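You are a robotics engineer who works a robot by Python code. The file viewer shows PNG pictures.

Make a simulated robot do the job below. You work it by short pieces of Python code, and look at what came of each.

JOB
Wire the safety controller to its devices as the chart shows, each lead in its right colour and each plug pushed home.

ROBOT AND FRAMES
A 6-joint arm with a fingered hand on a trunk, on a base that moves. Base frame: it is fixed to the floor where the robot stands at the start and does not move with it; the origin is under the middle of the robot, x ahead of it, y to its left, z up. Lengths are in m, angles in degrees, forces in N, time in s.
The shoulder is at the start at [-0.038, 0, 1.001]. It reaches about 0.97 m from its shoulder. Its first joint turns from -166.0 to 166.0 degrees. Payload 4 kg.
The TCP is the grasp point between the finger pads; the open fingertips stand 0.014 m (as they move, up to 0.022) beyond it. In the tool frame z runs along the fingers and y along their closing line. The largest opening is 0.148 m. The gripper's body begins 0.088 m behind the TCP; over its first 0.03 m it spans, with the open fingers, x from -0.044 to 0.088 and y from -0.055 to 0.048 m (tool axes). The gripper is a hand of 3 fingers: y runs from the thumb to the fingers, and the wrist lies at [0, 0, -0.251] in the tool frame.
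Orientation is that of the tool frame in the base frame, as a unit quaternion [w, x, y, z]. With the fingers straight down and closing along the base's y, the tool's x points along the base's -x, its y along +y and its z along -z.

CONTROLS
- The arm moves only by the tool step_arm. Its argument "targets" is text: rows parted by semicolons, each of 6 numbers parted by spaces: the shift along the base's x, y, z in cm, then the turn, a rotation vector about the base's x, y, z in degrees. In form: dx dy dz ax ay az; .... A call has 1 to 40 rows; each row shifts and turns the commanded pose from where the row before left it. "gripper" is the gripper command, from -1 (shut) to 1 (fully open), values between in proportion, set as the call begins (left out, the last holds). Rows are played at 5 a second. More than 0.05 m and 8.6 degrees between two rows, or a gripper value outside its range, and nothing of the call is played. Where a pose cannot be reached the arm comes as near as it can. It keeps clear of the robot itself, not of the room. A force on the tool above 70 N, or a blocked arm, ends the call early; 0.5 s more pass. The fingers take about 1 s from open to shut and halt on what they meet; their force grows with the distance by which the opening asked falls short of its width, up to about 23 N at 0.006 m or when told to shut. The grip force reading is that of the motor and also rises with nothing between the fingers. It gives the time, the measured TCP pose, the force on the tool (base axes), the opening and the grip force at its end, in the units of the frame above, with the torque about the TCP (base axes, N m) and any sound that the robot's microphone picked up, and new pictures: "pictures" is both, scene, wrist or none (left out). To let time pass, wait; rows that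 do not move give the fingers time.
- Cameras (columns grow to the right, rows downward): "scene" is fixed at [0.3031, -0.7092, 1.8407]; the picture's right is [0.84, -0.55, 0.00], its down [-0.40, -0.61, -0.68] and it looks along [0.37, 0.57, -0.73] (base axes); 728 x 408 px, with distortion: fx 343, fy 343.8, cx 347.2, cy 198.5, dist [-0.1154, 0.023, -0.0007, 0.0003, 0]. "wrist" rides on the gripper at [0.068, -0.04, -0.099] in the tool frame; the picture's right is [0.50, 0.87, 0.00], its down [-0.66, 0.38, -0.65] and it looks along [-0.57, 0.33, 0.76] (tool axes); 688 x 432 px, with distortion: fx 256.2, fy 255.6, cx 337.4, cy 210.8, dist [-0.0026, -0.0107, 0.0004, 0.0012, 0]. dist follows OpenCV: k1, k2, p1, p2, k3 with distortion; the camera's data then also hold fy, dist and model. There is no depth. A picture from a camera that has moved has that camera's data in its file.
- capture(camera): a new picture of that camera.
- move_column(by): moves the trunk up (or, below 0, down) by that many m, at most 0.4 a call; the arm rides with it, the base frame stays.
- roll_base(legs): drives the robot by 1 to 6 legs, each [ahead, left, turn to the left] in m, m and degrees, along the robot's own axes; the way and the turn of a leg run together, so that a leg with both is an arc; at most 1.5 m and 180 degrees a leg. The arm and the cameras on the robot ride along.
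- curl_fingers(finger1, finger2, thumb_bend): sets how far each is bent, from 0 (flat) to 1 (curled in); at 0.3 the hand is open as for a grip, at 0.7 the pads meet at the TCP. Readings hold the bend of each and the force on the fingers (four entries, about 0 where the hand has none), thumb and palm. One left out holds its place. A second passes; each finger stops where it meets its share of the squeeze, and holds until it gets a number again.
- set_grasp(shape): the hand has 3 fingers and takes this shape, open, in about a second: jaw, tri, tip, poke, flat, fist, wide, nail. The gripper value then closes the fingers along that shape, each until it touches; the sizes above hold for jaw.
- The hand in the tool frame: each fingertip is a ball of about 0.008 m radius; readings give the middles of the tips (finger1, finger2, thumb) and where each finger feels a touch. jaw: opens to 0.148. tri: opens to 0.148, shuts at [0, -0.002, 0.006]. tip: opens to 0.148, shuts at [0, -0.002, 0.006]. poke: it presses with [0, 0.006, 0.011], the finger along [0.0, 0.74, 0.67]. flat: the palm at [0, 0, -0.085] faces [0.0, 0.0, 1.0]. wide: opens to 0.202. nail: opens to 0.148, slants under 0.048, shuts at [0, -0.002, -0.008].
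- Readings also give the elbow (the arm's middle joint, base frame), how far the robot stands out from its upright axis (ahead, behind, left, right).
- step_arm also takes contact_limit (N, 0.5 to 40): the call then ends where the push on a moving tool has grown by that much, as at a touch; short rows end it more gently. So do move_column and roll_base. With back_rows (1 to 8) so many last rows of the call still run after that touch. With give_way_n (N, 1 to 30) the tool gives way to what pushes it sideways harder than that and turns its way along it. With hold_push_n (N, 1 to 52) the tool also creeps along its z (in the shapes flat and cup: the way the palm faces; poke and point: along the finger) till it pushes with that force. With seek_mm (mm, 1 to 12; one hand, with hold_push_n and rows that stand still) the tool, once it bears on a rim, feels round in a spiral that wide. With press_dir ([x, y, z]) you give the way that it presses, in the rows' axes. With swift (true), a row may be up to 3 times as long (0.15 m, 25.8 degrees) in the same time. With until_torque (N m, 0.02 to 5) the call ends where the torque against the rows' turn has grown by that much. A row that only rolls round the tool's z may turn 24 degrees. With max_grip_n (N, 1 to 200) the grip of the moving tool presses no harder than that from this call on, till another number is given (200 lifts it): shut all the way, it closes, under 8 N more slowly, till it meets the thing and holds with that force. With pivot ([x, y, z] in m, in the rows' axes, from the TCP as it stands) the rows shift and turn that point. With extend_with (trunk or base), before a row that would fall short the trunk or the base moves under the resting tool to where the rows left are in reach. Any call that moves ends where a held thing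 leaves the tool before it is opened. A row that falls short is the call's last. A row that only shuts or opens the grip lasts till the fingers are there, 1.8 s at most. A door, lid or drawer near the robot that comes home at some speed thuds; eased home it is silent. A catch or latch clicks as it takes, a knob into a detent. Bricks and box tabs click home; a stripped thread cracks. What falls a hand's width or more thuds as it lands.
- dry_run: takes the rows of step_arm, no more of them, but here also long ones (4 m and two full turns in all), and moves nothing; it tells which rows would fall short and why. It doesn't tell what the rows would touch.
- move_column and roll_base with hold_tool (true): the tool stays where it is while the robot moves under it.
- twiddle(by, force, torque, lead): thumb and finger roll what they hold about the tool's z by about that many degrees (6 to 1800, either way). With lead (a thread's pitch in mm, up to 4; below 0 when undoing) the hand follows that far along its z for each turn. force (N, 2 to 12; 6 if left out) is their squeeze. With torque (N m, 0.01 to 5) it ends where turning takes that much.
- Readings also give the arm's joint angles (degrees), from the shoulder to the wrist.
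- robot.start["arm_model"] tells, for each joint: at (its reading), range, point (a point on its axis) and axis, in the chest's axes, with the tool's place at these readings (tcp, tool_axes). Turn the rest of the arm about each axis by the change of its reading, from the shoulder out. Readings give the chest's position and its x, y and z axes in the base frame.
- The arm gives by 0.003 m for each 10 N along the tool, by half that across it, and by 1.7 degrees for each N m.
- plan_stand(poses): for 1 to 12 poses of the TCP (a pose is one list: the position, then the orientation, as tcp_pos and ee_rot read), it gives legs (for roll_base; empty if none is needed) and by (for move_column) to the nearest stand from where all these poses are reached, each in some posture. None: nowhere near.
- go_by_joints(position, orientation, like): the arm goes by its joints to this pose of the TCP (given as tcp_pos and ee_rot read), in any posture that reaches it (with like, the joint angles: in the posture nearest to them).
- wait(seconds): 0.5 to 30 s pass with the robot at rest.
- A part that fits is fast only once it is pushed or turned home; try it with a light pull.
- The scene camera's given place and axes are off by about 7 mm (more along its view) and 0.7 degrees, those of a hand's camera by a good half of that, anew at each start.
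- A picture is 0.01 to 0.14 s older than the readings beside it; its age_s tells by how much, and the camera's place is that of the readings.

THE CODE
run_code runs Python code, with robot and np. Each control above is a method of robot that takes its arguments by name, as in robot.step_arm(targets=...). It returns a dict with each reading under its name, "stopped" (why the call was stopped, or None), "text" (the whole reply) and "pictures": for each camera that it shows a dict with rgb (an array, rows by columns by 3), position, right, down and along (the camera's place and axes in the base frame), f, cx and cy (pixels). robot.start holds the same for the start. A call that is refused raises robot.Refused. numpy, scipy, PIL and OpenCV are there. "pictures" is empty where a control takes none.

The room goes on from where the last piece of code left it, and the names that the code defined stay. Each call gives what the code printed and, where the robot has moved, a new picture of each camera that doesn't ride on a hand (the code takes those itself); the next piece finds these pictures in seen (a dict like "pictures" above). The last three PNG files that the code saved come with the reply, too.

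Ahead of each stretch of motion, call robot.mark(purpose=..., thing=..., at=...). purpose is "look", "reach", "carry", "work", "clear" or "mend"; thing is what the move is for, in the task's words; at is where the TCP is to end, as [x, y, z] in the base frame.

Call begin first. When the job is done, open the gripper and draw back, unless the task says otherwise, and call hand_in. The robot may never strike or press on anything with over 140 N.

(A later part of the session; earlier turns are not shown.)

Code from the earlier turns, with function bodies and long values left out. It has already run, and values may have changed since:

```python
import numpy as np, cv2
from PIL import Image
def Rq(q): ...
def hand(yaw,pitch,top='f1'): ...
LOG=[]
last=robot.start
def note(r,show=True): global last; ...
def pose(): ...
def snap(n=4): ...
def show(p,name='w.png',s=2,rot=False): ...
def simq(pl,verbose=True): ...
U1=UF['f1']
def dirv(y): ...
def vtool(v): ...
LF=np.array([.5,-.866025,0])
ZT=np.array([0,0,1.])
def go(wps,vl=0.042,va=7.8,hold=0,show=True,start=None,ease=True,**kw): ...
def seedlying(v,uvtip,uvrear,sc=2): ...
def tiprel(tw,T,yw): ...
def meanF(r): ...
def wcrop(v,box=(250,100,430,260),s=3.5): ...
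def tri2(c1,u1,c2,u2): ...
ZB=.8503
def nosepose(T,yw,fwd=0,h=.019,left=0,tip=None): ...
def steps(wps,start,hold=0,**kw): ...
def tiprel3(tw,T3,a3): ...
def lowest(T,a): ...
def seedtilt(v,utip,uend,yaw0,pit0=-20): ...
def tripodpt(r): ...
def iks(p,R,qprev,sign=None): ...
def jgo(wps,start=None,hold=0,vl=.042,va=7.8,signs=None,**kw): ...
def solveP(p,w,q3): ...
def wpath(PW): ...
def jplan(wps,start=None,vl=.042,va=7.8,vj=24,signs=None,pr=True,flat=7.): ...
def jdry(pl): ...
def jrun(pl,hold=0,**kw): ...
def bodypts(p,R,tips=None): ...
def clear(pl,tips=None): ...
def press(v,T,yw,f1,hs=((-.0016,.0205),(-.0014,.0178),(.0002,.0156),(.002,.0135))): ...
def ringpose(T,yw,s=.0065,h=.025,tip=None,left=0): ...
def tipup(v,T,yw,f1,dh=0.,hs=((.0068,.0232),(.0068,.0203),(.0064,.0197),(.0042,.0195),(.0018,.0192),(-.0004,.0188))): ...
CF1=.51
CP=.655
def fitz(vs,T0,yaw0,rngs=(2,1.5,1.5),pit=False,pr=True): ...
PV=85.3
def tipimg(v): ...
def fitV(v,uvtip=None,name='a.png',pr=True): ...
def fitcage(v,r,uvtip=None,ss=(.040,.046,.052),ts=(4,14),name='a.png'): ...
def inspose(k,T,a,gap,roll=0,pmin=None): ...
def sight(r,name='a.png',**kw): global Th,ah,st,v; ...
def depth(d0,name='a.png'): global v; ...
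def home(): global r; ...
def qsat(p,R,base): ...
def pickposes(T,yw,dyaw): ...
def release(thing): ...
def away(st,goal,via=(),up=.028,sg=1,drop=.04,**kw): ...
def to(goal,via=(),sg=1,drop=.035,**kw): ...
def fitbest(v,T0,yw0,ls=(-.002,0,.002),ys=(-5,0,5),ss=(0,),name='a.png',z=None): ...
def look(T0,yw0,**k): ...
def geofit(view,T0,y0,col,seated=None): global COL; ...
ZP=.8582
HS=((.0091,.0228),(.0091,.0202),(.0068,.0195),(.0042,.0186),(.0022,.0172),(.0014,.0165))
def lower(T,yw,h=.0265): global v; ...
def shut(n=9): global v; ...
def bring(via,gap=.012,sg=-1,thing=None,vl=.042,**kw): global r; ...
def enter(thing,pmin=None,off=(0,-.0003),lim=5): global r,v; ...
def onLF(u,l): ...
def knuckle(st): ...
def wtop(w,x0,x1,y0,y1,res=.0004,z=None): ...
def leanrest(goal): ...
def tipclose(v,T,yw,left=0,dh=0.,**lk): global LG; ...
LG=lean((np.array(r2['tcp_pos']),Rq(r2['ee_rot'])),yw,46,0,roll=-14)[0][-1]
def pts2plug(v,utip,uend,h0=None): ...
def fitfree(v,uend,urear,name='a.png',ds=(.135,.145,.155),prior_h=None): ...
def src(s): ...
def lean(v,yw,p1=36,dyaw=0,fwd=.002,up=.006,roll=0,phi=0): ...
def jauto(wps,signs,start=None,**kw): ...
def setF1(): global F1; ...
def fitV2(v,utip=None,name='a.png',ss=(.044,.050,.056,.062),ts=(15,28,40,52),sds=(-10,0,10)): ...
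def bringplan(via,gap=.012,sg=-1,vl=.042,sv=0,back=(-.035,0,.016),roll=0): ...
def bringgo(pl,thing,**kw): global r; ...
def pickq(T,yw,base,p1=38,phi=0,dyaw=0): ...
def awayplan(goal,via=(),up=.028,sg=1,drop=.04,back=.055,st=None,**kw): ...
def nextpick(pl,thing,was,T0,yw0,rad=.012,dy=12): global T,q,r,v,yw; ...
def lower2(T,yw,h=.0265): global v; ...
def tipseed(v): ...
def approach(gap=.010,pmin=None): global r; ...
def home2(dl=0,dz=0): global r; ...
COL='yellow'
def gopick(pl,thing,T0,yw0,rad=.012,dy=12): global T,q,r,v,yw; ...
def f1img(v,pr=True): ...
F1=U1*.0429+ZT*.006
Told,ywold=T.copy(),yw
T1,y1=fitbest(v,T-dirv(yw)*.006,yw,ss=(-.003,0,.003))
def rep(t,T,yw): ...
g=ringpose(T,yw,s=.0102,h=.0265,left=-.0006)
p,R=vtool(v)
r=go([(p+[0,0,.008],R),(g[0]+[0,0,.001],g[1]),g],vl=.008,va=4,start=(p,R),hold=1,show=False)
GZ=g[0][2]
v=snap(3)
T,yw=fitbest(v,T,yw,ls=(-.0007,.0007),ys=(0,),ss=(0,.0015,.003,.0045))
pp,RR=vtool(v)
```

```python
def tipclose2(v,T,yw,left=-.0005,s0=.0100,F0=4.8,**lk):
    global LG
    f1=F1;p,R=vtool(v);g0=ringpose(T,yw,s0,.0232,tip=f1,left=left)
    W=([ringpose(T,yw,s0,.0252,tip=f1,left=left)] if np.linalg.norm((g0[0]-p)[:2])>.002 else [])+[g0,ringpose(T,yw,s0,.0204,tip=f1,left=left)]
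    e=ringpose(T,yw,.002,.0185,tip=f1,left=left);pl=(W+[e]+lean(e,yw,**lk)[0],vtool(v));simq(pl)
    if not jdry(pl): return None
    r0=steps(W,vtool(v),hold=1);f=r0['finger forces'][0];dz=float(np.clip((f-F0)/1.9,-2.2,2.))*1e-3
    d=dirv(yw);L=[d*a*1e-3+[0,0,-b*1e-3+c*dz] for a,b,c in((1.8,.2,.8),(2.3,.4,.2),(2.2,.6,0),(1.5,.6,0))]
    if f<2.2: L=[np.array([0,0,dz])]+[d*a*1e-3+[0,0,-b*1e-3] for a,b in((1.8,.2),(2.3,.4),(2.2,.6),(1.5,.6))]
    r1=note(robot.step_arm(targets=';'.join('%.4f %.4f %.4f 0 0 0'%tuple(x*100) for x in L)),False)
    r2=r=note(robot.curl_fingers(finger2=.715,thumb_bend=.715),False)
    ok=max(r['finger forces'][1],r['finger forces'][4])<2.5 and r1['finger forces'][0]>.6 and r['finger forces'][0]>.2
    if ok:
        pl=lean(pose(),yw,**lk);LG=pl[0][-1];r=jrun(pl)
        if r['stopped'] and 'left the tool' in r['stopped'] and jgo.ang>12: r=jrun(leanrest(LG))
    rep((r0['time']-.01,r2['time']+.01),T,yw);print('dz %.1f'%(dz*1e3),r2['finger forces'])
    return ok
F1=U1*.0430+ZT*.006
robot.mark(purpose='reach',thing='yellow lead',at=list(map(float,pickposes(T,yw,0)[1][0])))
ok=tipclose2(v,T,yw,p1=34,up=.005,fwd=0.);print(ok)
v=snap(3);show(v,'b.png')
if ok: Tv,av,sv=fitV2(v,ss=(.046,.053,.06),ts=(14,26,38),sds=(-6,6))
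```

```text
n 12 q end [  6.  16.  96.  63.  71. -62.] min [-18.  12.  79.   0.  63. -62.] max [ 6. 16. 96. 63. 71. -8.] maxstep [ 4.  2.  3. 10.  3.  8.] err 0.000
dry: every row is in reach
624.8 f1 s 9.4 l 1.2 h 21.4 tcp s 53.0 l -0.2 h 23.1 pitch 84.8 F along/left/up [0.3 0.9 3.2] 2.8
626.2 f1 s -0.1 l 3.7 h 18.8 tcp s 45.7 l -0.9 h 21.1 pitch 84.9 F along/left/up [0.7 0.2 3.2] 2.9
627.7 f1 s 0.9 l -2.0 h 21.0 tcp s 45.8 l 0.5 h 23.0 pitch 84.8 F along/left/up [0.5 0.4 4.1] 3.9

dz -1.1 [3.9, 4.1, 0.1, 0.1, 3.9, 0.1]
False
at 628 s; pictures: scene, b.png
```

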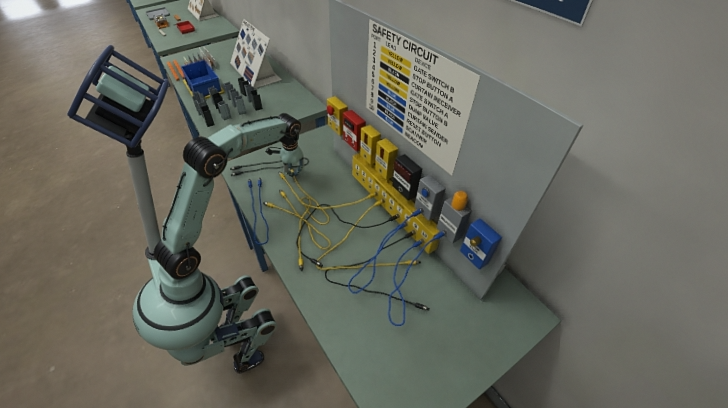

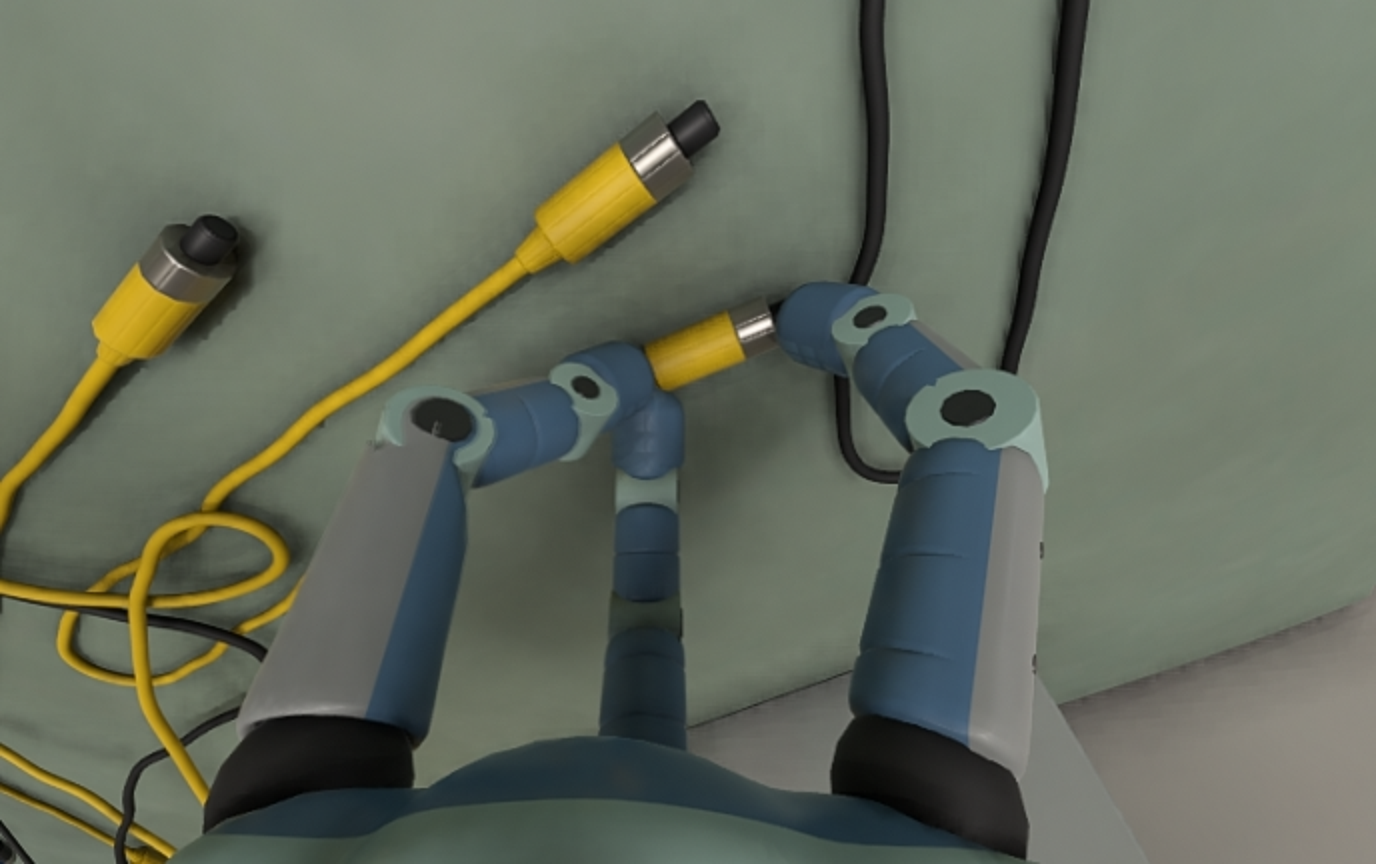

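```python
def fitwide(v,T,yw,ls=(-.002,0,.002),ys=(-4,4)):
    T,yw=fitbest(v,T,yw,ls=ls,ys=ys,ss=(-.003,0,.003),name=None);return fitbest(v,T,yw,ls=(0,),ys=(0,),ss=(-.003,-.0015,0,.0015,.003))
def realign(T,yw,left=-.0012,s=.0098):
    global v,GZ
    robot.mark(purpose='mend',thing='%s lead'%COL,at=list(map(float,ringpose(T,yw,s=s,h=.0265)[0])))
    r=note(robot.curl_fingers(finger1=CF1,finger2=CP,thumb_bend=CP),False);print(r['bend'],r['fingertips'])
    v=snap(3);T,yw=fitwide(v,T,yw,ls=(-.004,-.002,0,.002,.004),ys=(-6,0,6))
    g=ringpose(T,yw,s=s,h=.0265,left=left);p,R=vtool(v)
    r=go([(p+[0,0,g[0][2]-p[2]+.001],R),(g[0]+[0,0,.001],g[1]),g],vl=.008,va=4,start=(p,R),hold=1,show=False);GZ=g[0][2]
    v=snap(3);T,yw=fitwide(v,T,yw,ys=(0,));pp,RR=vtool(v);tiprel(pp+v['tips']@RR.T,T,yw);fitz([v],T,yw);show(v,'b.png');f1img(v);print('z offset %.1f'%((pp[2]-GZ)*1e3),r['fingertips'],'tcp left %.1f'%((pp-T)@dirv(yw+90)*1e3));return T,yw
T,yw=realign(T,yw)
```

```text
[0.51, 0.66, 0.65] [[0.0387, 0.0227, 0.0056], [-0.0147, 0.0079, 0.0058], [0.0, -0.0163, 0.005]]
plug tip [0.7157 0.359 ] yaw 82.5 50 49 sc [45, 45, 44, 44, 44, 43]
plug tip [0.7158 0.359 ] yaw 82.2 49 48 sc [45, 44, 44, 43, 30]
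plug tip [0.7157 0.3564] yaw 82.9 63 57 sc [51, 51, 51, 51, 50, 50]
plug tip [0.7157 0.3564] yaw 83.1 62 56 sc [51, 51, 51, 51, 33]
f1 s 7.1 left -2.3 up 20.5
f2 s 58.5 left -15.0 up 16.8
th s 57.3 left 13.7 up 18.3
tip [0.714  0.3569 0.8615] yaw 82.9 pitch 0.0 63 59 bias [-0.21]
f1 from picture r 44.6 left 1.2 (reading 42.6 -0.7) score 5.1
z offset 2.3 [[0.0365, 0.0219, 0.0063], [-0.0147, 0.0079, 0.0058], [0.0005, -0.0165, 0.0044]] tcp left -0.9
at 634 s; pictures: scene, a.png, b.png
```

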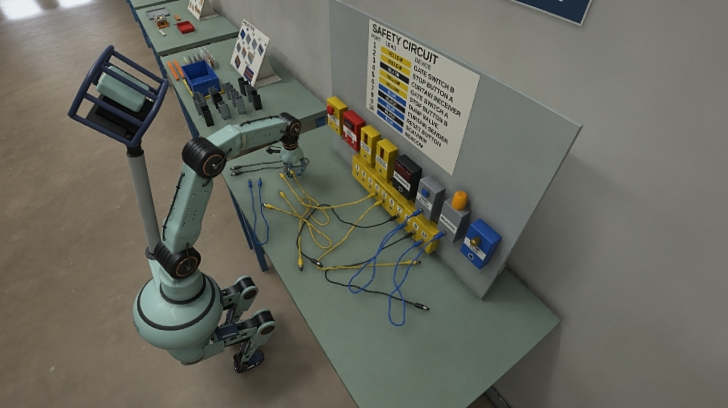

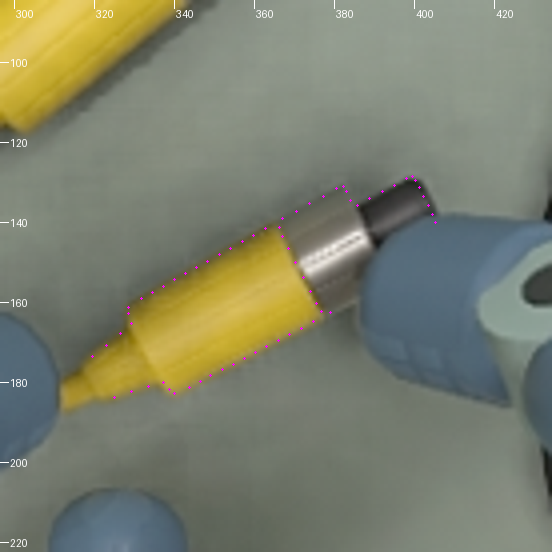

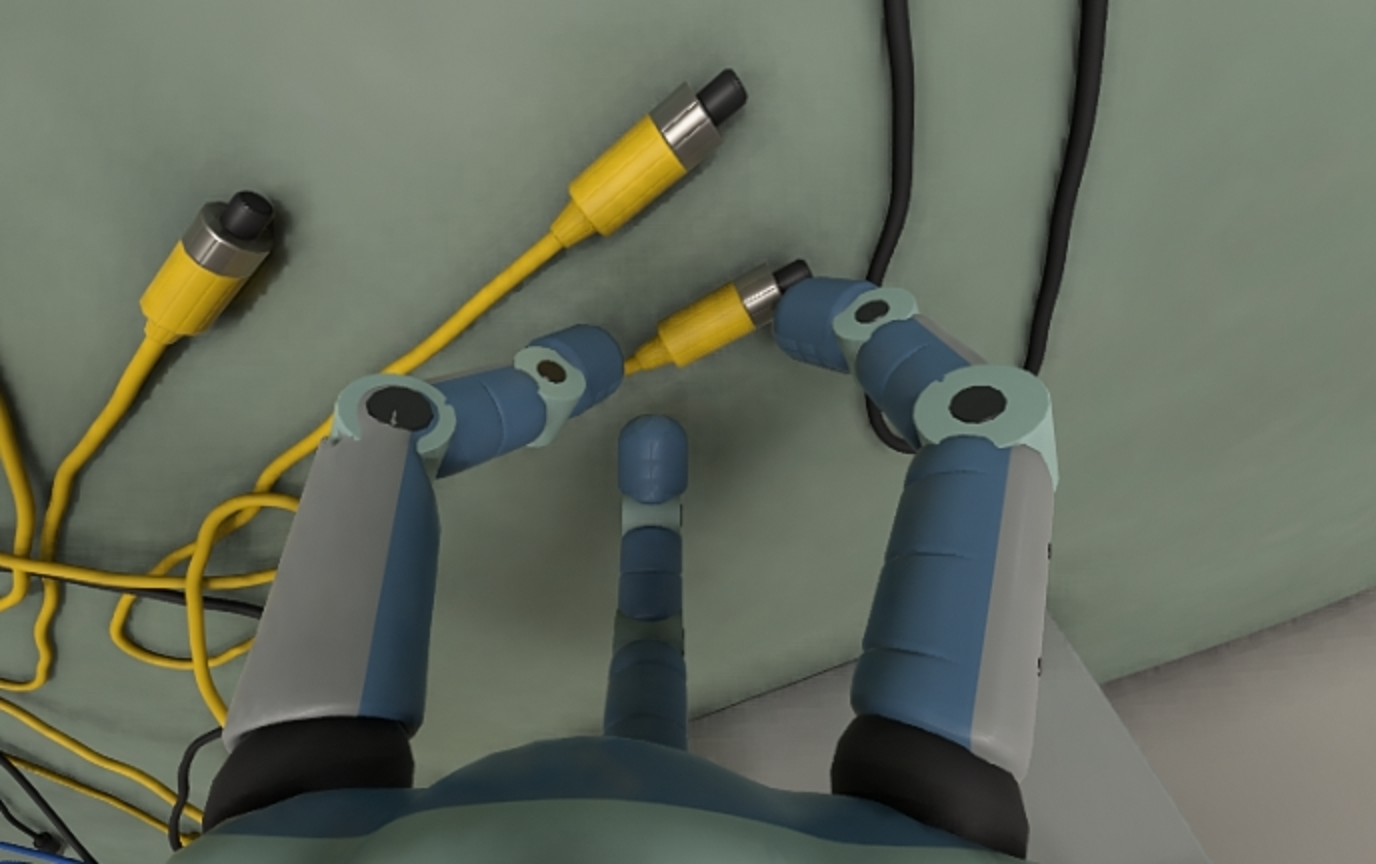

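```python
for ut,ue in(((742,80),(560,240)),((258,203),(158,340))):
    Tn,yn=seedlying(v,ut,ue);Tn,yn=fitwide(v,Tn,yn);fitz([v],Tn,yn,rngs=(3,2,1.5,1.5));fitz([v],Tn+[0,0,.002],yn,rngs=(3,2,1.5,1.5))
for dz in(-.002,0,.002,.004):
    T_,y_=fitbest(v,T,yw,ls=(-.001,0,.001),ys=(0,),z=ZP+dz,name=None)
print(vtool(v)[0],pose()[0])
```

```text
plug tip [0.6687 0.3645] yaw 89.6 73 64 sc [64, 64, 64, 63, 63, 61]
plug tip [0.6687 0.3645] yaw 89.6 73 65 sc [64, 64, 64, 47, 39]
tip [0.6681 0.3647 0.8615] yaw 89.6 pitch -0.0 73 68 bias [-0.35]
tip [0.6681 0.3647 0.8615] yaw 89.6 pitch 0.0 73 68 bias [-0.35]
plug tip [0.6192 0.2628] yaw 90.8 72 68 sc [59, 59, 59, 59, 54, 53]
plug tip [0.6192 0.2628] yaw 90.8 74 70 sc [59, 59, 59, 59, 58]
tip [0.619  0.2619 0.8573] yaw 90.8 pitch 0.0 74 68 bias [0.39]
tip [0.619  0.2619 0.8573] yaw 90.8 pitch 0.0 74 68 bias [0.38]
plug tip [0.7167 0.3562] yaw 83.1 62 52 sc [48, 48, 48]
plug tip [0.7157 0.3564] yaw 83.0 62 56 sc [51, 51, 51]
plug tip [0.7148 0.3568] yaw 82.9 62 59 sc [53, 52, 52]
plug tip [0.7138 0.357 ] yaw 82.7 62 58 sc [50, 48, 30]
[0.7105801  0.30663897 0.88151328] [0.7101 0.3068 0.8811]
at 634 s; pictures: a.png
```

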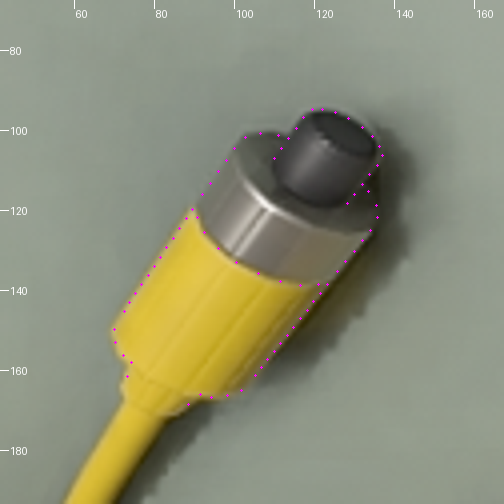

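```python
def tipclose3(v,T,yw,left=-.0008,dh=0.,F0=6.2,s0=.0093,**lk):
    global LG
    f1=F1;p,R=vtool(v);g0=ringpose(T,yw,s0,.0228+dh,tip=f1,left=left)
    W=([ringpose(T,yw,s0,.0255+dh,tip=f1,left=left)] if np.linalg.norm((g0[0]-p)[:2])>.0015 else [])+[g0,ringpose(T,yw,s0,.0197+dh,tip=f1,left=left)]
    e=ringpose(T,yw,.002,.0185,tip=f1,left=left);pl=(W+[e]+lean(e,yw,**lk)[0],vtool(v));simq(pl)
    if not jdry(pl): return None
    r0=steps(W,vtool(v),hold=1);f=r0['finger forces'][0];dz=float(np.clip((f-F0)/1.6,-3.,1.5))*1e-3
    d=dirv(yw);L=[d*a*1e-3+[0,0,-b*1e-3] for a,b in((2.3,.4),(2.6,.8),(2.0,1.1),(.7,.5))]
    if dz<-.0006: L=[np.array([0,0,dz])]+L
    else: L[1]=L[1]+[0,0,dz/2];L[2]=L[2]+[0,0,dz/2]
    r1=note(robot.step_arm(targets=';'.join('%.4f %.4f %.4f 0 0 0'%tuple(x*100) for x in L)),False)
    r2=r=note(robot.curl_fingers(finger2=.715,thumb_bend=.715),False)
    ok=max(r['finger forces'][1],r['finger forces'][4])<2.5 and r1['finger forces'][0]>.6 and r['finger forces'][0]>.2
    if ok:
        pl=lean(pose(),yw,**lk);LG=pl[0][-1];r=jrun(pl)
        if r['stopped'] and 'left the tool' in r['stopped'] and jgo.ang>12: r=jrun(leanrest(LG))
    rep((r0['time']-.01,r2['time']+.01),T,yw);print('dz %.1f'%(dz*1e3),r2['finger forces'])
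    return ok
T,yw=fitbest(v,T,yw,ls=(-.001,0,.001),ys=(0,),z=ZP+.002,name=None);T[2]=ZP
F1=U1*.0431+ZT*.006
robot.mark(purpose='reach',thing='yellow lead',at=list(map(float,pickposes(T,yw,0)[1][0])))
ok=tipclose3(v,T,yw,dh=.0015,p1=34,up=.005,fwd=0.);print(ok)
v=snap(3);show(v,'b.png')
if ok: Tv,av,sv=fitV2(v,ss=(.046,.053,.06),ts=(14,26,38),sds=(-6,6))
```

```text
plug tip [0.7148 0.3568] yaw 82.9 62 59 sc [53, 52, 52]
n 12 q end [  6.  15.  98.  64.  70. -62.] min [-17.  11.  80.   0.  62. -62.] max [ 6. 15. 98. 64. 71. -6.] maxstep [ 4.  2.  3. 10.  3.  9.] err 0.000
dry: every row is in reach
635.6 f1 s 10.1 l 2.1 h 24.6 tcp s 52.9 l -0.0 h 26.4 pitch 84.8 F along/left/up [-0.   1.8  9.3] 8.9
637.0 f1 s 3.2 l -0.9 h 19.3 tcp s 45.3 l 0.5 h 23.1 pitch 85.0 F along/left/up [0.4 0.6 5.6] 5.6
638.4 f1 s -1.2 l -5.4 h 18.4 tcp s 45.3 l -0.8 h 22.4 pitch 85.2 F along/left/up [0.2 0.1 3.9] 5.1

dz 1.5 [5.1, 4.5, 0.0, 0.1, 4.5, 0.1]
False
at 639 s; pictures: scene, b.png
```

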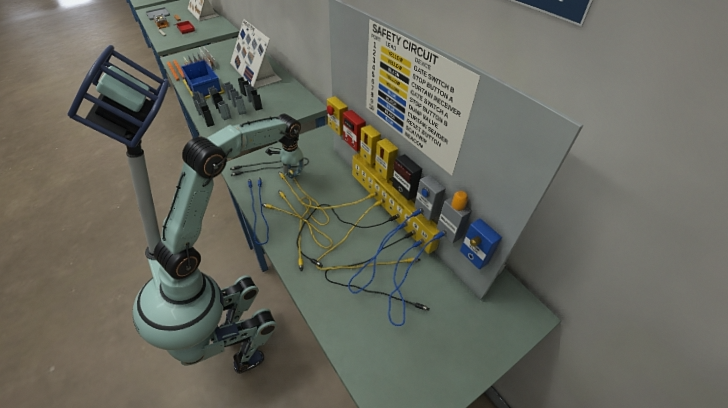

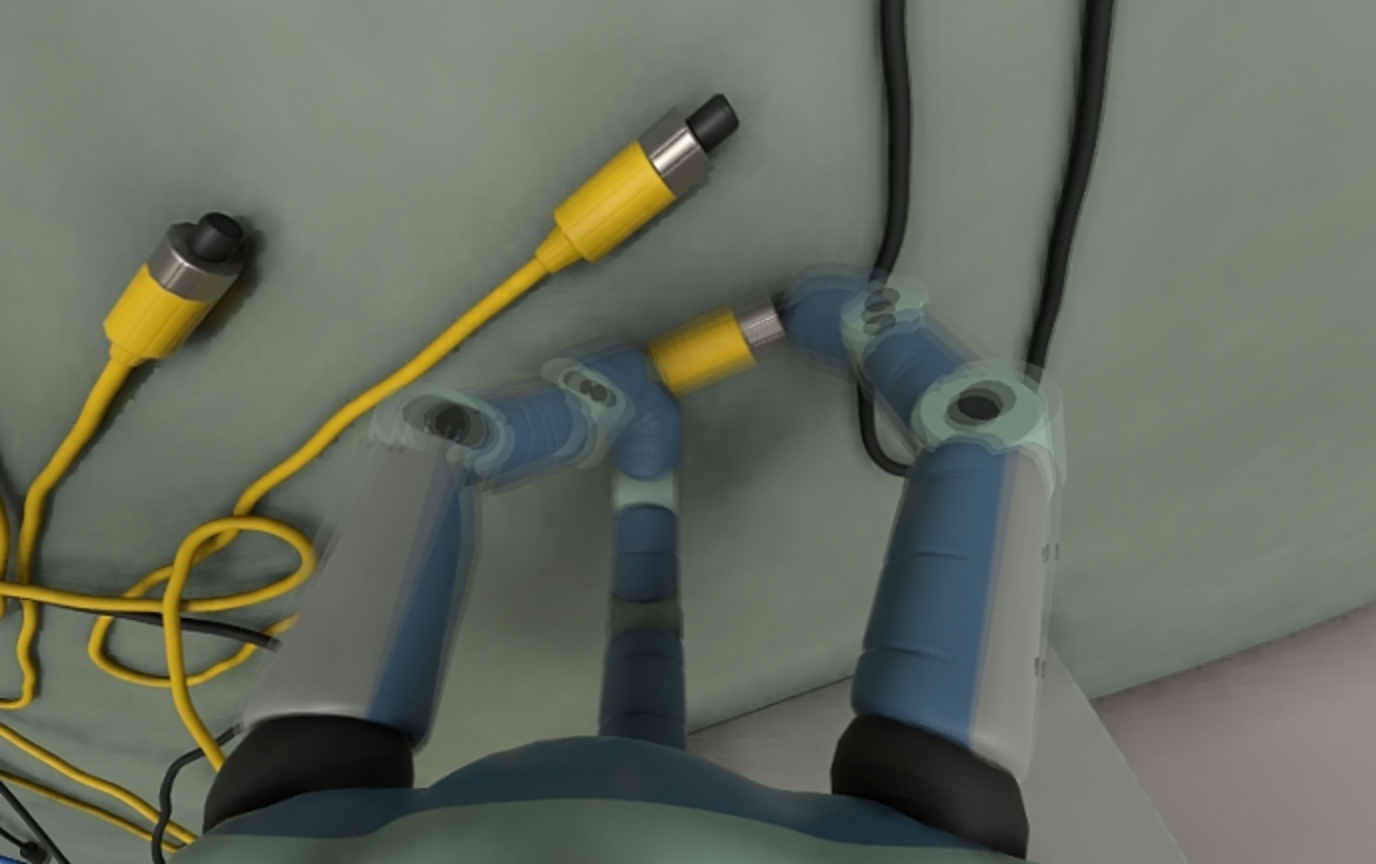

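```python
fr=[robot.capture(camera='wrist') for _ in range(4)]
print([f['text'][:200] for f in fr][:1],[f.get('taken') for f in fr])
ims=[wcrop(f['pictures']['wrist'],(270,120,450,260),3.5) for f in fr]
W_,H_=ims[0].size;im=Image.new('RGB',(2*W_,2*H_))
for i,x in enumerate(ims): im.paste(x,((i%2)*W_,(i//2)*H_))
im.save('a.png')
print([np.round(vtool(f['pictures']['wrist'])[0],4) for f in fr])
print(LOG[-1]['text']);print(LOG[-2]['text'])
```

```text
['taken'] ['', '', '', '']
[array([0.7099, 0.3106, 0.8728]), array([0.7096, 0.3104, 0.8729]), array([0.7097, 0.3103, 0.873 ]), array([0.7099, 0.3103, 0.8727])]
time: 638.4
tcp_pos: [0.7099, 0.3117, 0.8727]
ee_rot: [-0.019, 0.551, 0.833, 0.037]
ft_force: [-0.1, 0.2, 3.9]
mean force: [-0.01, 0.02, 2.84]
torque: [0.08, -0.04, 0.06]
opening: 0.0326
grip_force: 7.3
shape: fingers
bend: [0.49, 0.69, 0.7]
finger forces: [5.1, 4.5, 0.0, 0.1, 4.5, 0.1]
fingertips: [[0.0375, 0.0271, 0.0078], [-0.0083, 0.0041, 0.0062], [-0.0007, -0.003, 0.0038]]
touch: [[0.0388, 0.0269, 0.0165], [-0.006, 0.0016, 0.0107], [-0.0045, -0.0034, 0.0117]]
joint angles: [-17.1, 15.1, 0.0, 80.0, 0.4, 69.7, -6.5]
elbow: [0.381, 0.1891, 1.1941]
trunk travel left (down, up): [-0.04, 0.277]
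robot x, y, heading: [0.1955, 0.1488, -0.0]
stands out: [0.566, 0.313, 0.357, 0.26]
chest position: [0.1456, 0.1492, 0.8914]
chest axes: [[0.971, 0.0001, -0.2389], [-0.0001, 1.0, 0.0], [0.2389, 0.0, 0.971]]
time: 637.0
tcp_pos: [0.7086, 0.3119, 0.8734]
ee_rot: [-0.019, 0.552, 0.833, 0.039]
ft_force: [-0.5, 0.5, 5.6]
torque: [0.21, -0.02, 0.0]
opening: 0.0383
grip_force: 2.6
shape: fingers
bend: [0.51, 0.65, 0.64]
finger forces: [5.6, 0.2, 0.0, 0.1, 0.0, 0.1]
fingertips: [[0.0353, 0.0221, 0.0074], [-0.0147, 0.0079, 0.0058], [0.0005, -0.0165, 0.0044]]
touch: [[0.0337, 0.0209, 0.0133], -, -]
joint angles: [-17.0, 15.0, 0.0, 80.0, 0.6, 69.7, -6.5]
elbow: [0.381, 0.1891, 1.1941]
joints allow a turn about the tool's z of: [170.0, -160.0]
trunk travel left (down, up): [-0.04, 0.277]
robot x, y, heading: [0.1955, 0.1488, -0.0]
stands out: [0.569, 0.313, 0.357, 0.26]
chest position: [0.1455, 0.1492, 0.8914]
chest axes: [[0.9711, 0.0001, -0.2388], [-0.0001, 1.0, 0.0001], [0.2388, 0.0, 0.9711]]
at 642 s; pictures: a.png
```

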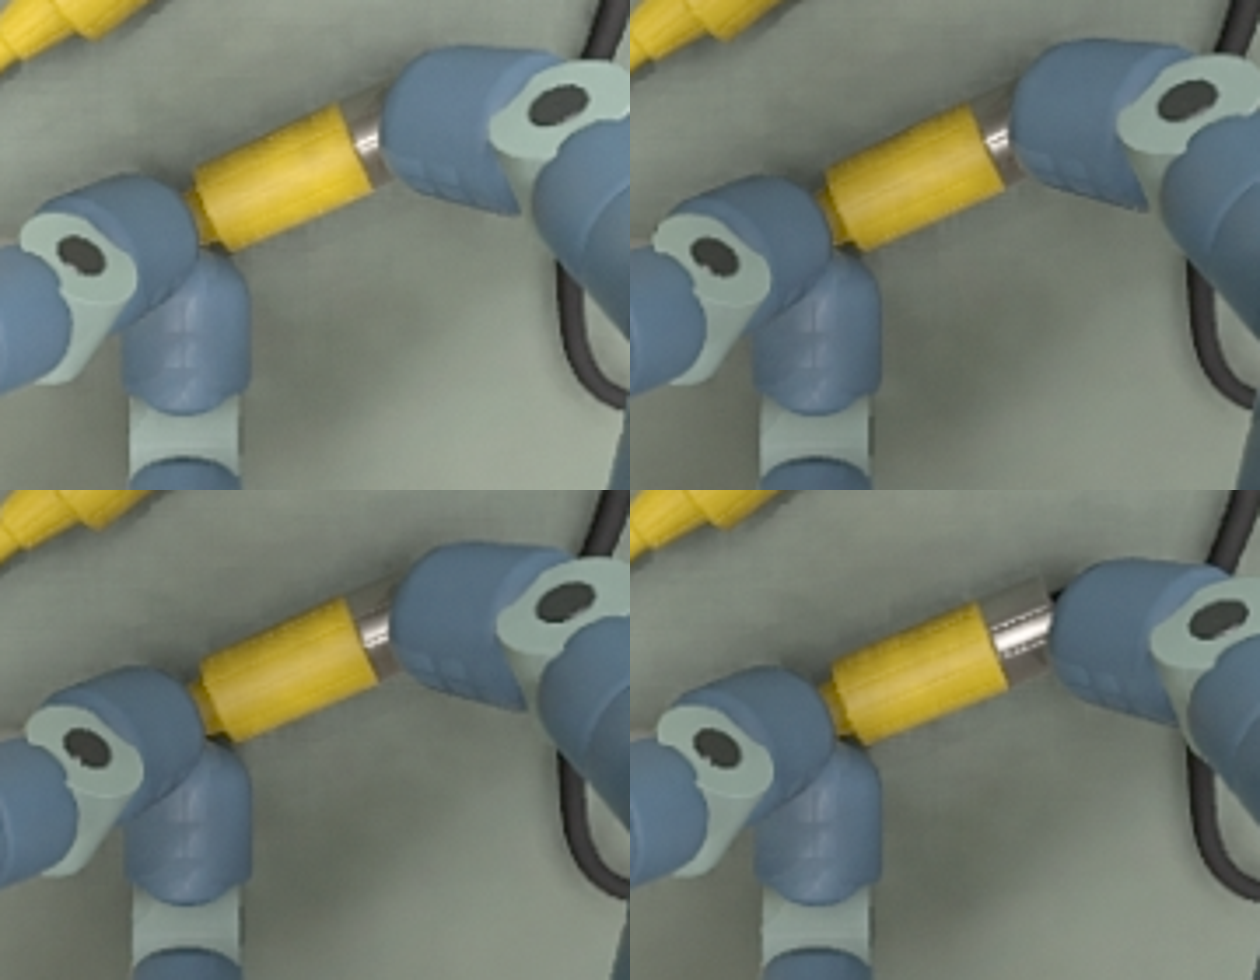

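```python
robot.mark(purpose='mend',thing='yellow lead',at=list(map(float,pose()[0]+[0,0,.008])))
r=note(robot.curl_fingers(finger1=CF1,finger2=CP,thumb_bend=CP),False)
p,R=pose();r=go([(p+[0,0,.008],R)],hold=1,show=False)
def tang(l):
    t=l.get('touch')
    if not t or not isinstance(t[0],(list,tuple,np.ndarray)): return None
    R=Rq(l['ee_rot']);d=R@(np.array(t[0])-np.array(l['fingertips'][0]));f=R@U1;f[2]=0;f/=np.linalg.norm(f);lf=np.cross([0,0,1.],f)
    return np.degrees(np.arctan2(-d@f,-d[2])),np.degrees(np.arctan2(d@lf,-d[2])),np.linalg.norm(d)
for i,l in enumerate(LOG):
    if 'tcp_pos' in l and Rq(l['ee_rot'])[2,2]<-.99 and l['finger forces'][0]>.5 and l['time']>300:
        a=tang(l);tp=np.array(l['tcp_pos'])+np.array(l['fingertips'])@Rq(l['ee_rot']).T
        print(l['time'],l['bend'],l['finger forces'],'h',((tp[:,2]-ZB)*1e3).round(1),'r %.1f l %.1f'%(l['fingertips'][0]@U1*1e3,l['fingertips'][0]@LF*1e3),None if a is None else 'back %.0f left %.0f d %.1f'%(a[0],a[1],a[2]*1e3))
```

```text
324.6 [0.48, 0.64, 0.64] [1.4, 0.1, 0.1, 0.1, 0.0, 0.0] h [14.5 11.6 11.6] r 48.8 l 1.0 back 47 left -7 d 7.5
327.1 [0.47, 0.66, 0.7] [2.2, 2.8, 0.0, 0.0, 4.8, 0.0] h [11.4  9.6 10.3] r 50.8 l -0.1 back 80 left -25 d 6.9
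330.8 [0.48, 0.64, 0.64] [4.3, 0.0, 0.1, 0.0, 0.1, 0.0] h [15.2 12.5 12.8] r 47.2 l 0.2 back 31 left 11 d 4.4
332.1 [0.49, 0.7, 0.7] [2.1, 0.1, 0.0, 0.0, 0.0, 0.1] h [14.5 10.4 10.9] r 48.2 l 0.3 back 36 left 7 d 7.4
389.4 [0.51, 0.65, 0.65] [0.9, 0.1, 0.1, 0.1, 0.0, 0.1] h [19.7 14.2 14.6] r 43.8 l 1.4 back -11 left -12 d 9.6
391.4 [0.51, 0.65, 0.65] [1.7, 0.1, 0.1, 0.0, 0.1, 0.0] h [15.1 14.5 13.7] r 43.0 l 0.1 back 22 left -8 d 7.1
398.0 [0.5, 0.65, 0.65] [3.4, 0.0, 0.0, 0.0, 0.0, 0.1] h [18.9 15.2 14.3] r 45.0 l 3.9 back 30 left -20 d 6.1
399.3 [0.51, 0.71, 0.71] [2.7, 0.0, 0.0, 0.0, 0.0, 0.1] h [18.2 16.6 16. ] r 43.6 l 4.4 back 28 left -28 d 6.1
436.6 [0.5, 0.65, 0.65] [5.7, 0.1, 0.0, 0.0, 0.0, 0.0] h [19.3 15.4 15.2] r 45.0 l -2.4 back 27 left -7 d 6.1
437.5 [0.5, 0.69, 0.7] [5.9, 0.0, 0.0, 0.0, 0.0, 0.0] h [19.4 16.5 17.2] r 45.0 l -2.4 back 26 left 10 d 5.7
464.9 [0.48, 0.65, 0.65] [2.7, 0.0, 0.0, 0.0, 0.0, 0.0] h [18.4 14.6 14.7] r 47.8 l 3.6 back 26 left -6 d 5.7
488.8 [0.51, 0.65, 0.65] [6.0, 0.1, 0.0, 0.1, 0.1, 0.0] h [19.2 16.4 16. ] r 43.3 l -1.1 back 20 left 9 d 5.7
490.2 [0.5, 0.71, 0.71] [6.7, 1.5, 0.0, 0.0, 0.1, 0.0] h [19.1 17.1 17.2] r 45.0 l -2.4 back 34 left 11 d 6.1
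529.7 [0.51, 0.65, 0.65] [6.1, 0.0, 0.0, 0.1, 0.0, 0.1] h [19.1 15.6 15.3] r 43.1 l 1.2 back 19 left -2 d 5.6
530.8 [0.5, 0.7, 0.7] [6.3, 0.0, 0.1, 0.1, 0.1, 0.0] h [19.8 16.  15.8] r 44.6 l 2.8 back 31 left -4 d 5.7
554.2 [0.52, 0.65, 0.65] [8.7, 0.0, 0.1, 0.0, 0.1, 0.0] h [19.7 14.3 14.9] r 41.8 l -1.7 back 25 left -12 d 5.8
555.1 [0.52, 0.69, 0.7] [8.7, 0.0, 0.1, 0.0, 0.0, 0.0] h [19.5 14.4 16.5] r 41.8 l -1.7 back 20 left -9 d 5.9
607.6 [0.51, 0.65, 0.65] [8.3, 0.0, 0.0, 0.0, 0.0, 0.0] h [17.7 12.3 13.4] r 43.5 l -0.1 back 35 left -13 d 5.8
616.7 [0.5, 0.65, 0.66] [1.4, 0.0, 0.0, 0.0, 0.0, 0.1] h [16.5 14.2 12.9] r 43.9 l 0.3 back 11 left 10 d 6.5
618.0 [0.5, 0.7, 0.72] [1.7, 4.8, 0.1, 0.1, 4.6, 0.0] h [18.9 15.2 17.2] r 46.2 l -0.1 back -1 left 15 d 8.9
624.8 [0.51, 0.65, 0.64] [2.8, 0.0, 0.1, 0.0, 0.0, 0.0] h [21.4 16.4 16.4] r 43.3 l 1.2 back 1 left 7 d 7.5
626.2 [0.5, 0.65, 0.64] [2.9, 0.1, 0.0, 0.0, 0.1, 0.0] h [18.8 14.4 14.5] r 45.5 l 4.4 back 17 left -15 d 7.8
627.7 [0.5, 0.7, 0.71] [3.9, 4.1, 0.1, 0.1, 3.9, 0.1] h [21.  17.2 17.6] r 44.5 l -2.6 back -12 left -1 d 9.9
629.6 [0.51, 0.66, 0.65] [1.2, 0.1, 0.0, 0.0, 0.0, 0.0] h [18.9 14.  14.8] r 44.9 l -0.3 back 5 left -3 d 8.5
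635.6 [0.51, 0.65, 0.64] [8.9, 0.1, 0.0, 0.0, 0.0, 0.0] h [24.6 19.9 21.3] r 42.4 l 2.1 back -7 left 3 d 10.9
637.0 [0.51, 0.65, 0.64] [5.6, 0.2, 0.0, 0.1, 0.0, 0.1] h [19.3 16.6 18. ] r 41.6 l -1.5 back 14 left 2 d 6.2
638.4 [0.49, 0.69, 0.7] [5.1, 4.5, 0.0, 0.1, 4.5, 0.1] h [18.4 15.8 18.4] r 46.0 l -4.7 back -11 left 6 d 8.8
at 644 s; pictures: scene
```

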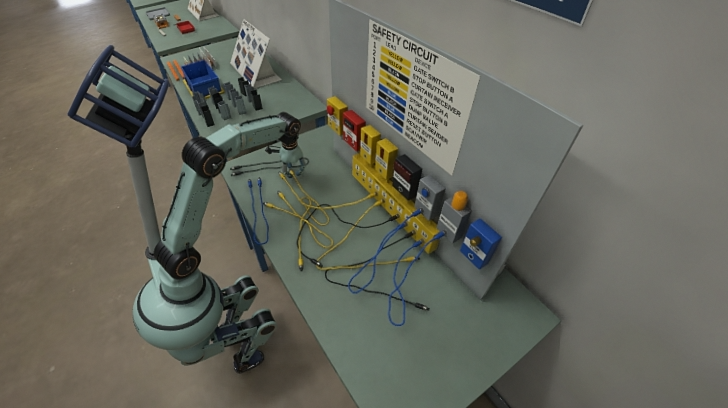

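```python
v=snap(3);T,yw=fitwide(v,T,yw,ls=(-.006,-.003,0,.003),ys=(-6,0,6));pp,RR=vtool(v);tiprel(pp+v['tips']@RR.T,T,yw);fitz([v],T,yw);show(v,'b.png');f1img(v);print(pp,pose()[0],last['fingertips'])
print('hand yaw %.1f'%np.degrees(np.arctan2((RR@U1)[1],(RR@U1)[0])))
```

```text
plug tip [0.7133 0.3576] yaw 85.3 64 59 sc [54, 54, 54, 53, 53, 53]
plug tip [0.7133 0.3576] yaw 85.2 64 59 sc [54, 54, 54, 53, 35]
f1 s 2.1 left -3.1 up 18.7
f2 s 54.3 left -15.5 up 14.2
th s 53.5 left 14.4 up 14.5
tip [0.7123 0.358  0.86  ] yaw 85.3 pitch 0.0 63 60 bias [-0.19]
f1 from picture r 44.2 left 1.5 (reading 43.4 -0.5) score 5.3
[0.7103425  0.31197582 0.87946786] [0.7099 0.3116 0.8791] [[0.0373, 0.0221, 0.006], [-0.0149, 0.0088, 0.0064], [-0.0003, -0.0173, 0.0061]]
hand yaw 82.9
at 647 s; pictures: a.png, b.png
```

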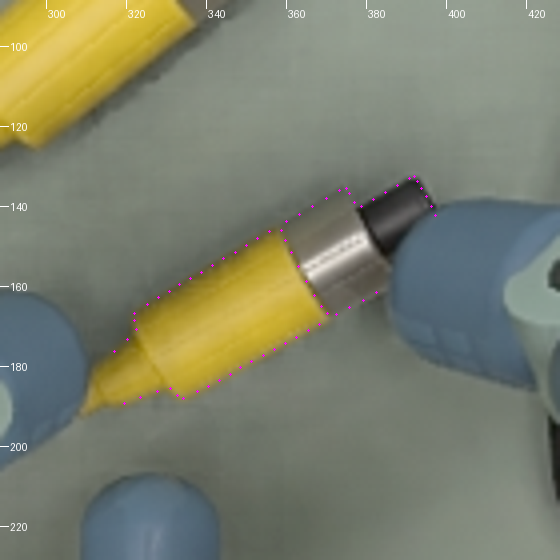

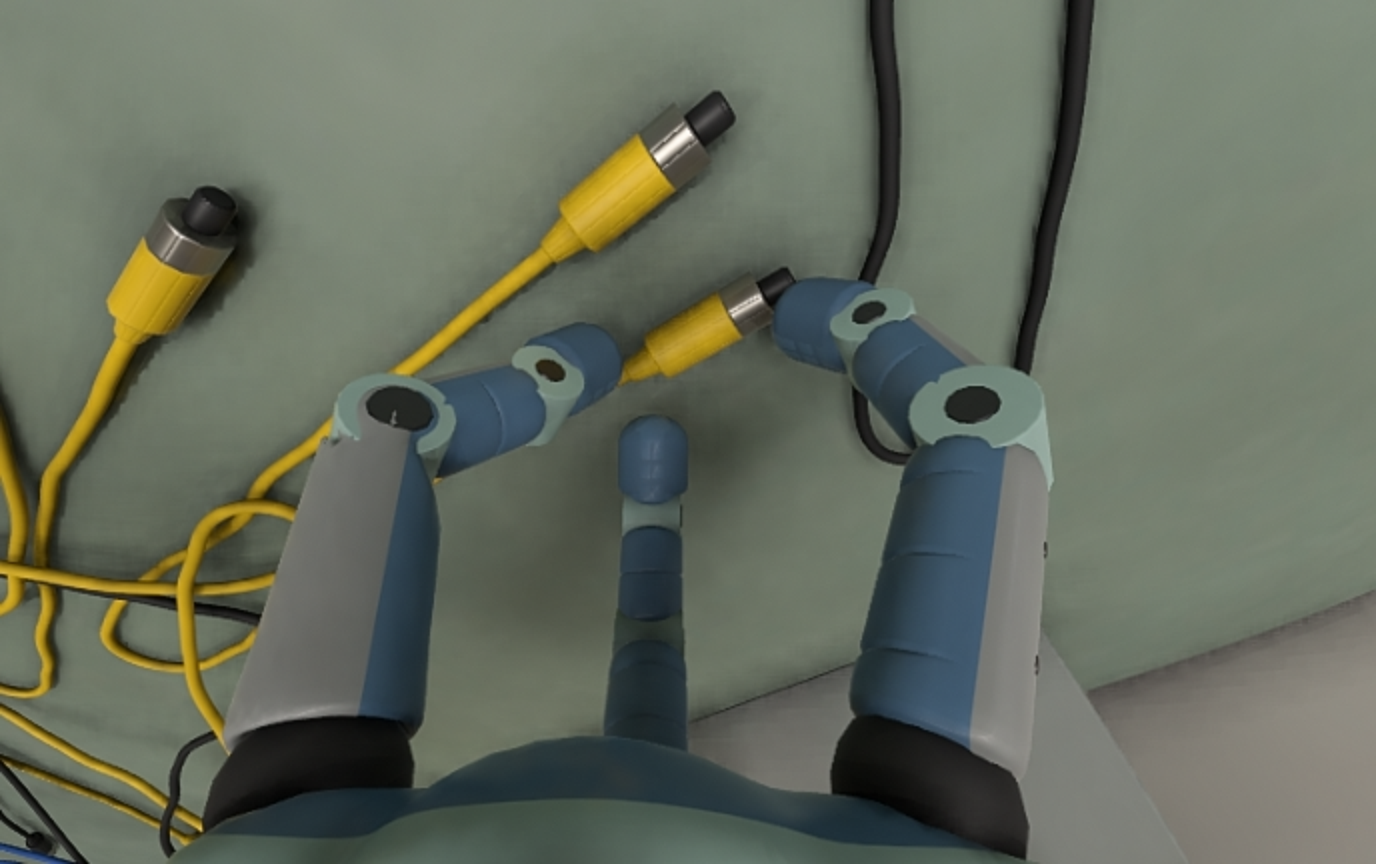

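```python
g=ringpose(T,yw,s=.0091,h=.0262,left=-.0002);p,R=vtool(v)
r=go([((p+g[0])/2+[0,0,.001],g[1]),g],vl=.005,va=3,start=(p,R),ease=False,hold=1,show=False);GZ=g[0][2]
v=snap(3);T,yw=fitwide(v,T,yw,ys=(0,));pp,RR=vtool(v);tiprel(pp+v['tips']@RR.T,T,yw);Tz,_=fitz([v],T,yw);f1img(v);print('z offset %.1f'%((pp[2]-GZ)*1e3),pose()[0],pp,r['fingertips'],'tcp left %.1f'%((pp-T)@dirv(yw+90)*1e3))
```

```text
plug tip [0.7125 0.3558] yaw 85.4 61 56 sc [51, 51, 50, 50, 39, 29]
plug tip [0.7125 0.3558] yaw 85.5 61 56 sc [51, 51, 50, 50, 34]
f1 s 8.1 left -0.5 up 18.4
f2 s 59.9 left -14.7 up 13.9
th s 60.1 left 15.2 up 14.1
tip [0.7111 0.3561 0.8607] yaw 85.5 pitch 0.0 61 58 bias [-0.2]
f1 from picture r 44.6 left 0.9 (reading 43.4 -0.5) score 4.8
z offset 0.2 [0.7098 0.3043 0.8789] [0.70812876 0.3041578  0.8791244 ] [[0.0373, 0.0221, 0.006], [-0.0149, 0.0088, 0.0064], [-0.0003, -0.0173, 0.0061]] tcp left 0.3
at 650 s; pictures: scene, a.png
```

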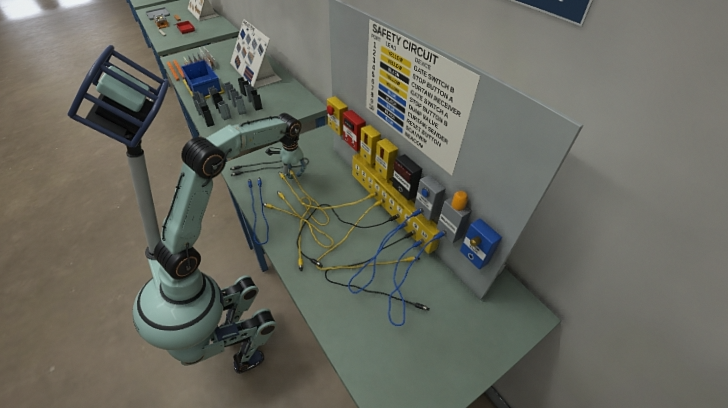

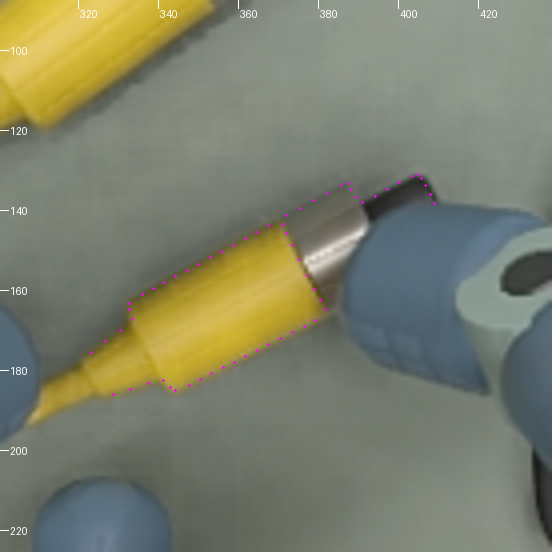

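```python
def ringpose2(T,yw,s,h,pit,left=0):
    R=hand(yw,pit);return np.r_[T[:2],ZB+h]-dirv(yw)*s+dirv(yw+90)*left-R@F1,R
def tipclose4(v,T,yw,left=0.,dh=0.,dp=2.4,**lk):
    global LG,PV
    PV0=PV;W=[ringpose2(T,yw,s,h+dh,PV-dp*f,left) for (s,h),f in zip(HS,(0,0,.25,.5,.8,1))]
    try:
        PV=PV0-dp;pl=(W+lean(W[-1],yw,**lk)[0],vtool(v));simq(pl)
        if not jdry(pl): return None
        r1=steps(W,vtool(v),hold=0);t0=r1['time'];a=tang(r1);d=dirv(yw)
        if a is not None and a[0]<17.5 and a[2]<.0085:
            h=(np.array(r1['tcp_pos'])+Rq(r1['ee_rot'])@np.array(r1['fingertips'][0]))[2]-ZB
            x=d*.0002+[0,0,-.0024] if (h<.0175 and r1['finger forces'][0]<3.5) else d*.0024+[0,0,-.0009]
            r1=note(robot.step_arm(targets='%.4f %.4f %.4f 0 0 0'%tuple(x*100)),False);a=tang(r1)
        tipclose4.pic=robot.capture(camera='wrist')['pictures']['wrist'] if (a is None or a[0]<15 or a[2]>.0085) else None
        ok=tipclose4.pic is None
        if ok:
            r=note(robot.curl_fingers(finger2=.715,thumb_bend=.715),False)
            ok=max(r['finger forces'][1],r['finger forces'][4])<2.5 and r['finger forces'][0]>.2
        t1=last['time']
        if ok:
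            pl=lean(pose(),yw,**lk);LG=pl[0][-1];r=jrun(pl)
            if r['stopped'] and 'left the tool' in r['stopped'] and jgo.ang>12: r=jrun(leanrest(LG))
    finally: PV=PV0
    for l in LOG[-8:]:
        if 'tcp_pos' in l and t0<=l['time']<=t1:
            a=tang(l);tp=np.array(l['tcp_pos'])+np.array(l['fingertips'])@Rq(l['ee_rot']).T;dd=tp[0]-T
            print(l['time'],l['finger forces'],'h',((tp[:,2]-ZB)*1e3).round(1),'s %.1f l %.1f'%(-dd@d*1e3,dd@dirv(yw+90)*1e3),None if a is None else 'back %.0f left %.0f d %.1f'%(a[0],a[1],a[2]*1e3))
    return ok
F1=U1*.0434+ZT*.006
robot.mark(purpose='reach',thing='yellow lead',at=list(map(float,pickposes(T,yw,0)[1][0])))
ok=tipclose4(v,T,yw,left=-.0002,dh=.0003,p1=34,up=.007,fwd=0.);print(ok)
v=snap(1);show(v,'b.png')
if ok: v=snap(3);Tv,av,sv=fitV2(v,ss=(.046,.053,.06),ts=(14,26,38),sds=(-6,6))
```

```text
n 14 q end [  6.  16.  96.  62.  72. -62.] min [-16.  12.  80.   1.  63. -62.] max [  6.  16.  96.  62.  72. -10.] maxstep [4. 2. 3. 9. 3. 8.] err 0.000
dry: every row is in reach
moved | t 656.5 None err mm 3.3 deg 1.1 q [5.5, 16.1, 0.0, 96.2, 61.3, 71.6, -61.9] F [0.4, -0.3, -0.5] ff [0.1, 0.0, 0.0, 0.1, 0.0, 0.1] []
652.4 [6.0, 0.1, 0.0, 0.0, 0.0, 0.1] h [18.8 12.4 12.7] s 1.1 l 1.9 back 15 left 8 d 4.6
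653.0 [7.4, 0.1, 0.1, 0.0, 0.0, 0.0] h [18.6 11.7 11.9] s -0.2 l 1.3 back 23 left 6 d 4.5
654.4 [7.9, 0.0, 0.0, 0.0, 0.1, 0.1] h [17.9 12.7 14. ] s -1.2 l 2.3 back 20 left -16 d 4.4
True
in V: s 51.1 left 0.6 above 10.0 tilt 27.4 side 2.9 low 14.5 world pitch -8 sc [75, 75, 75, 74, 65]
at 658 s; pictures: scene, b.png, a.png
```

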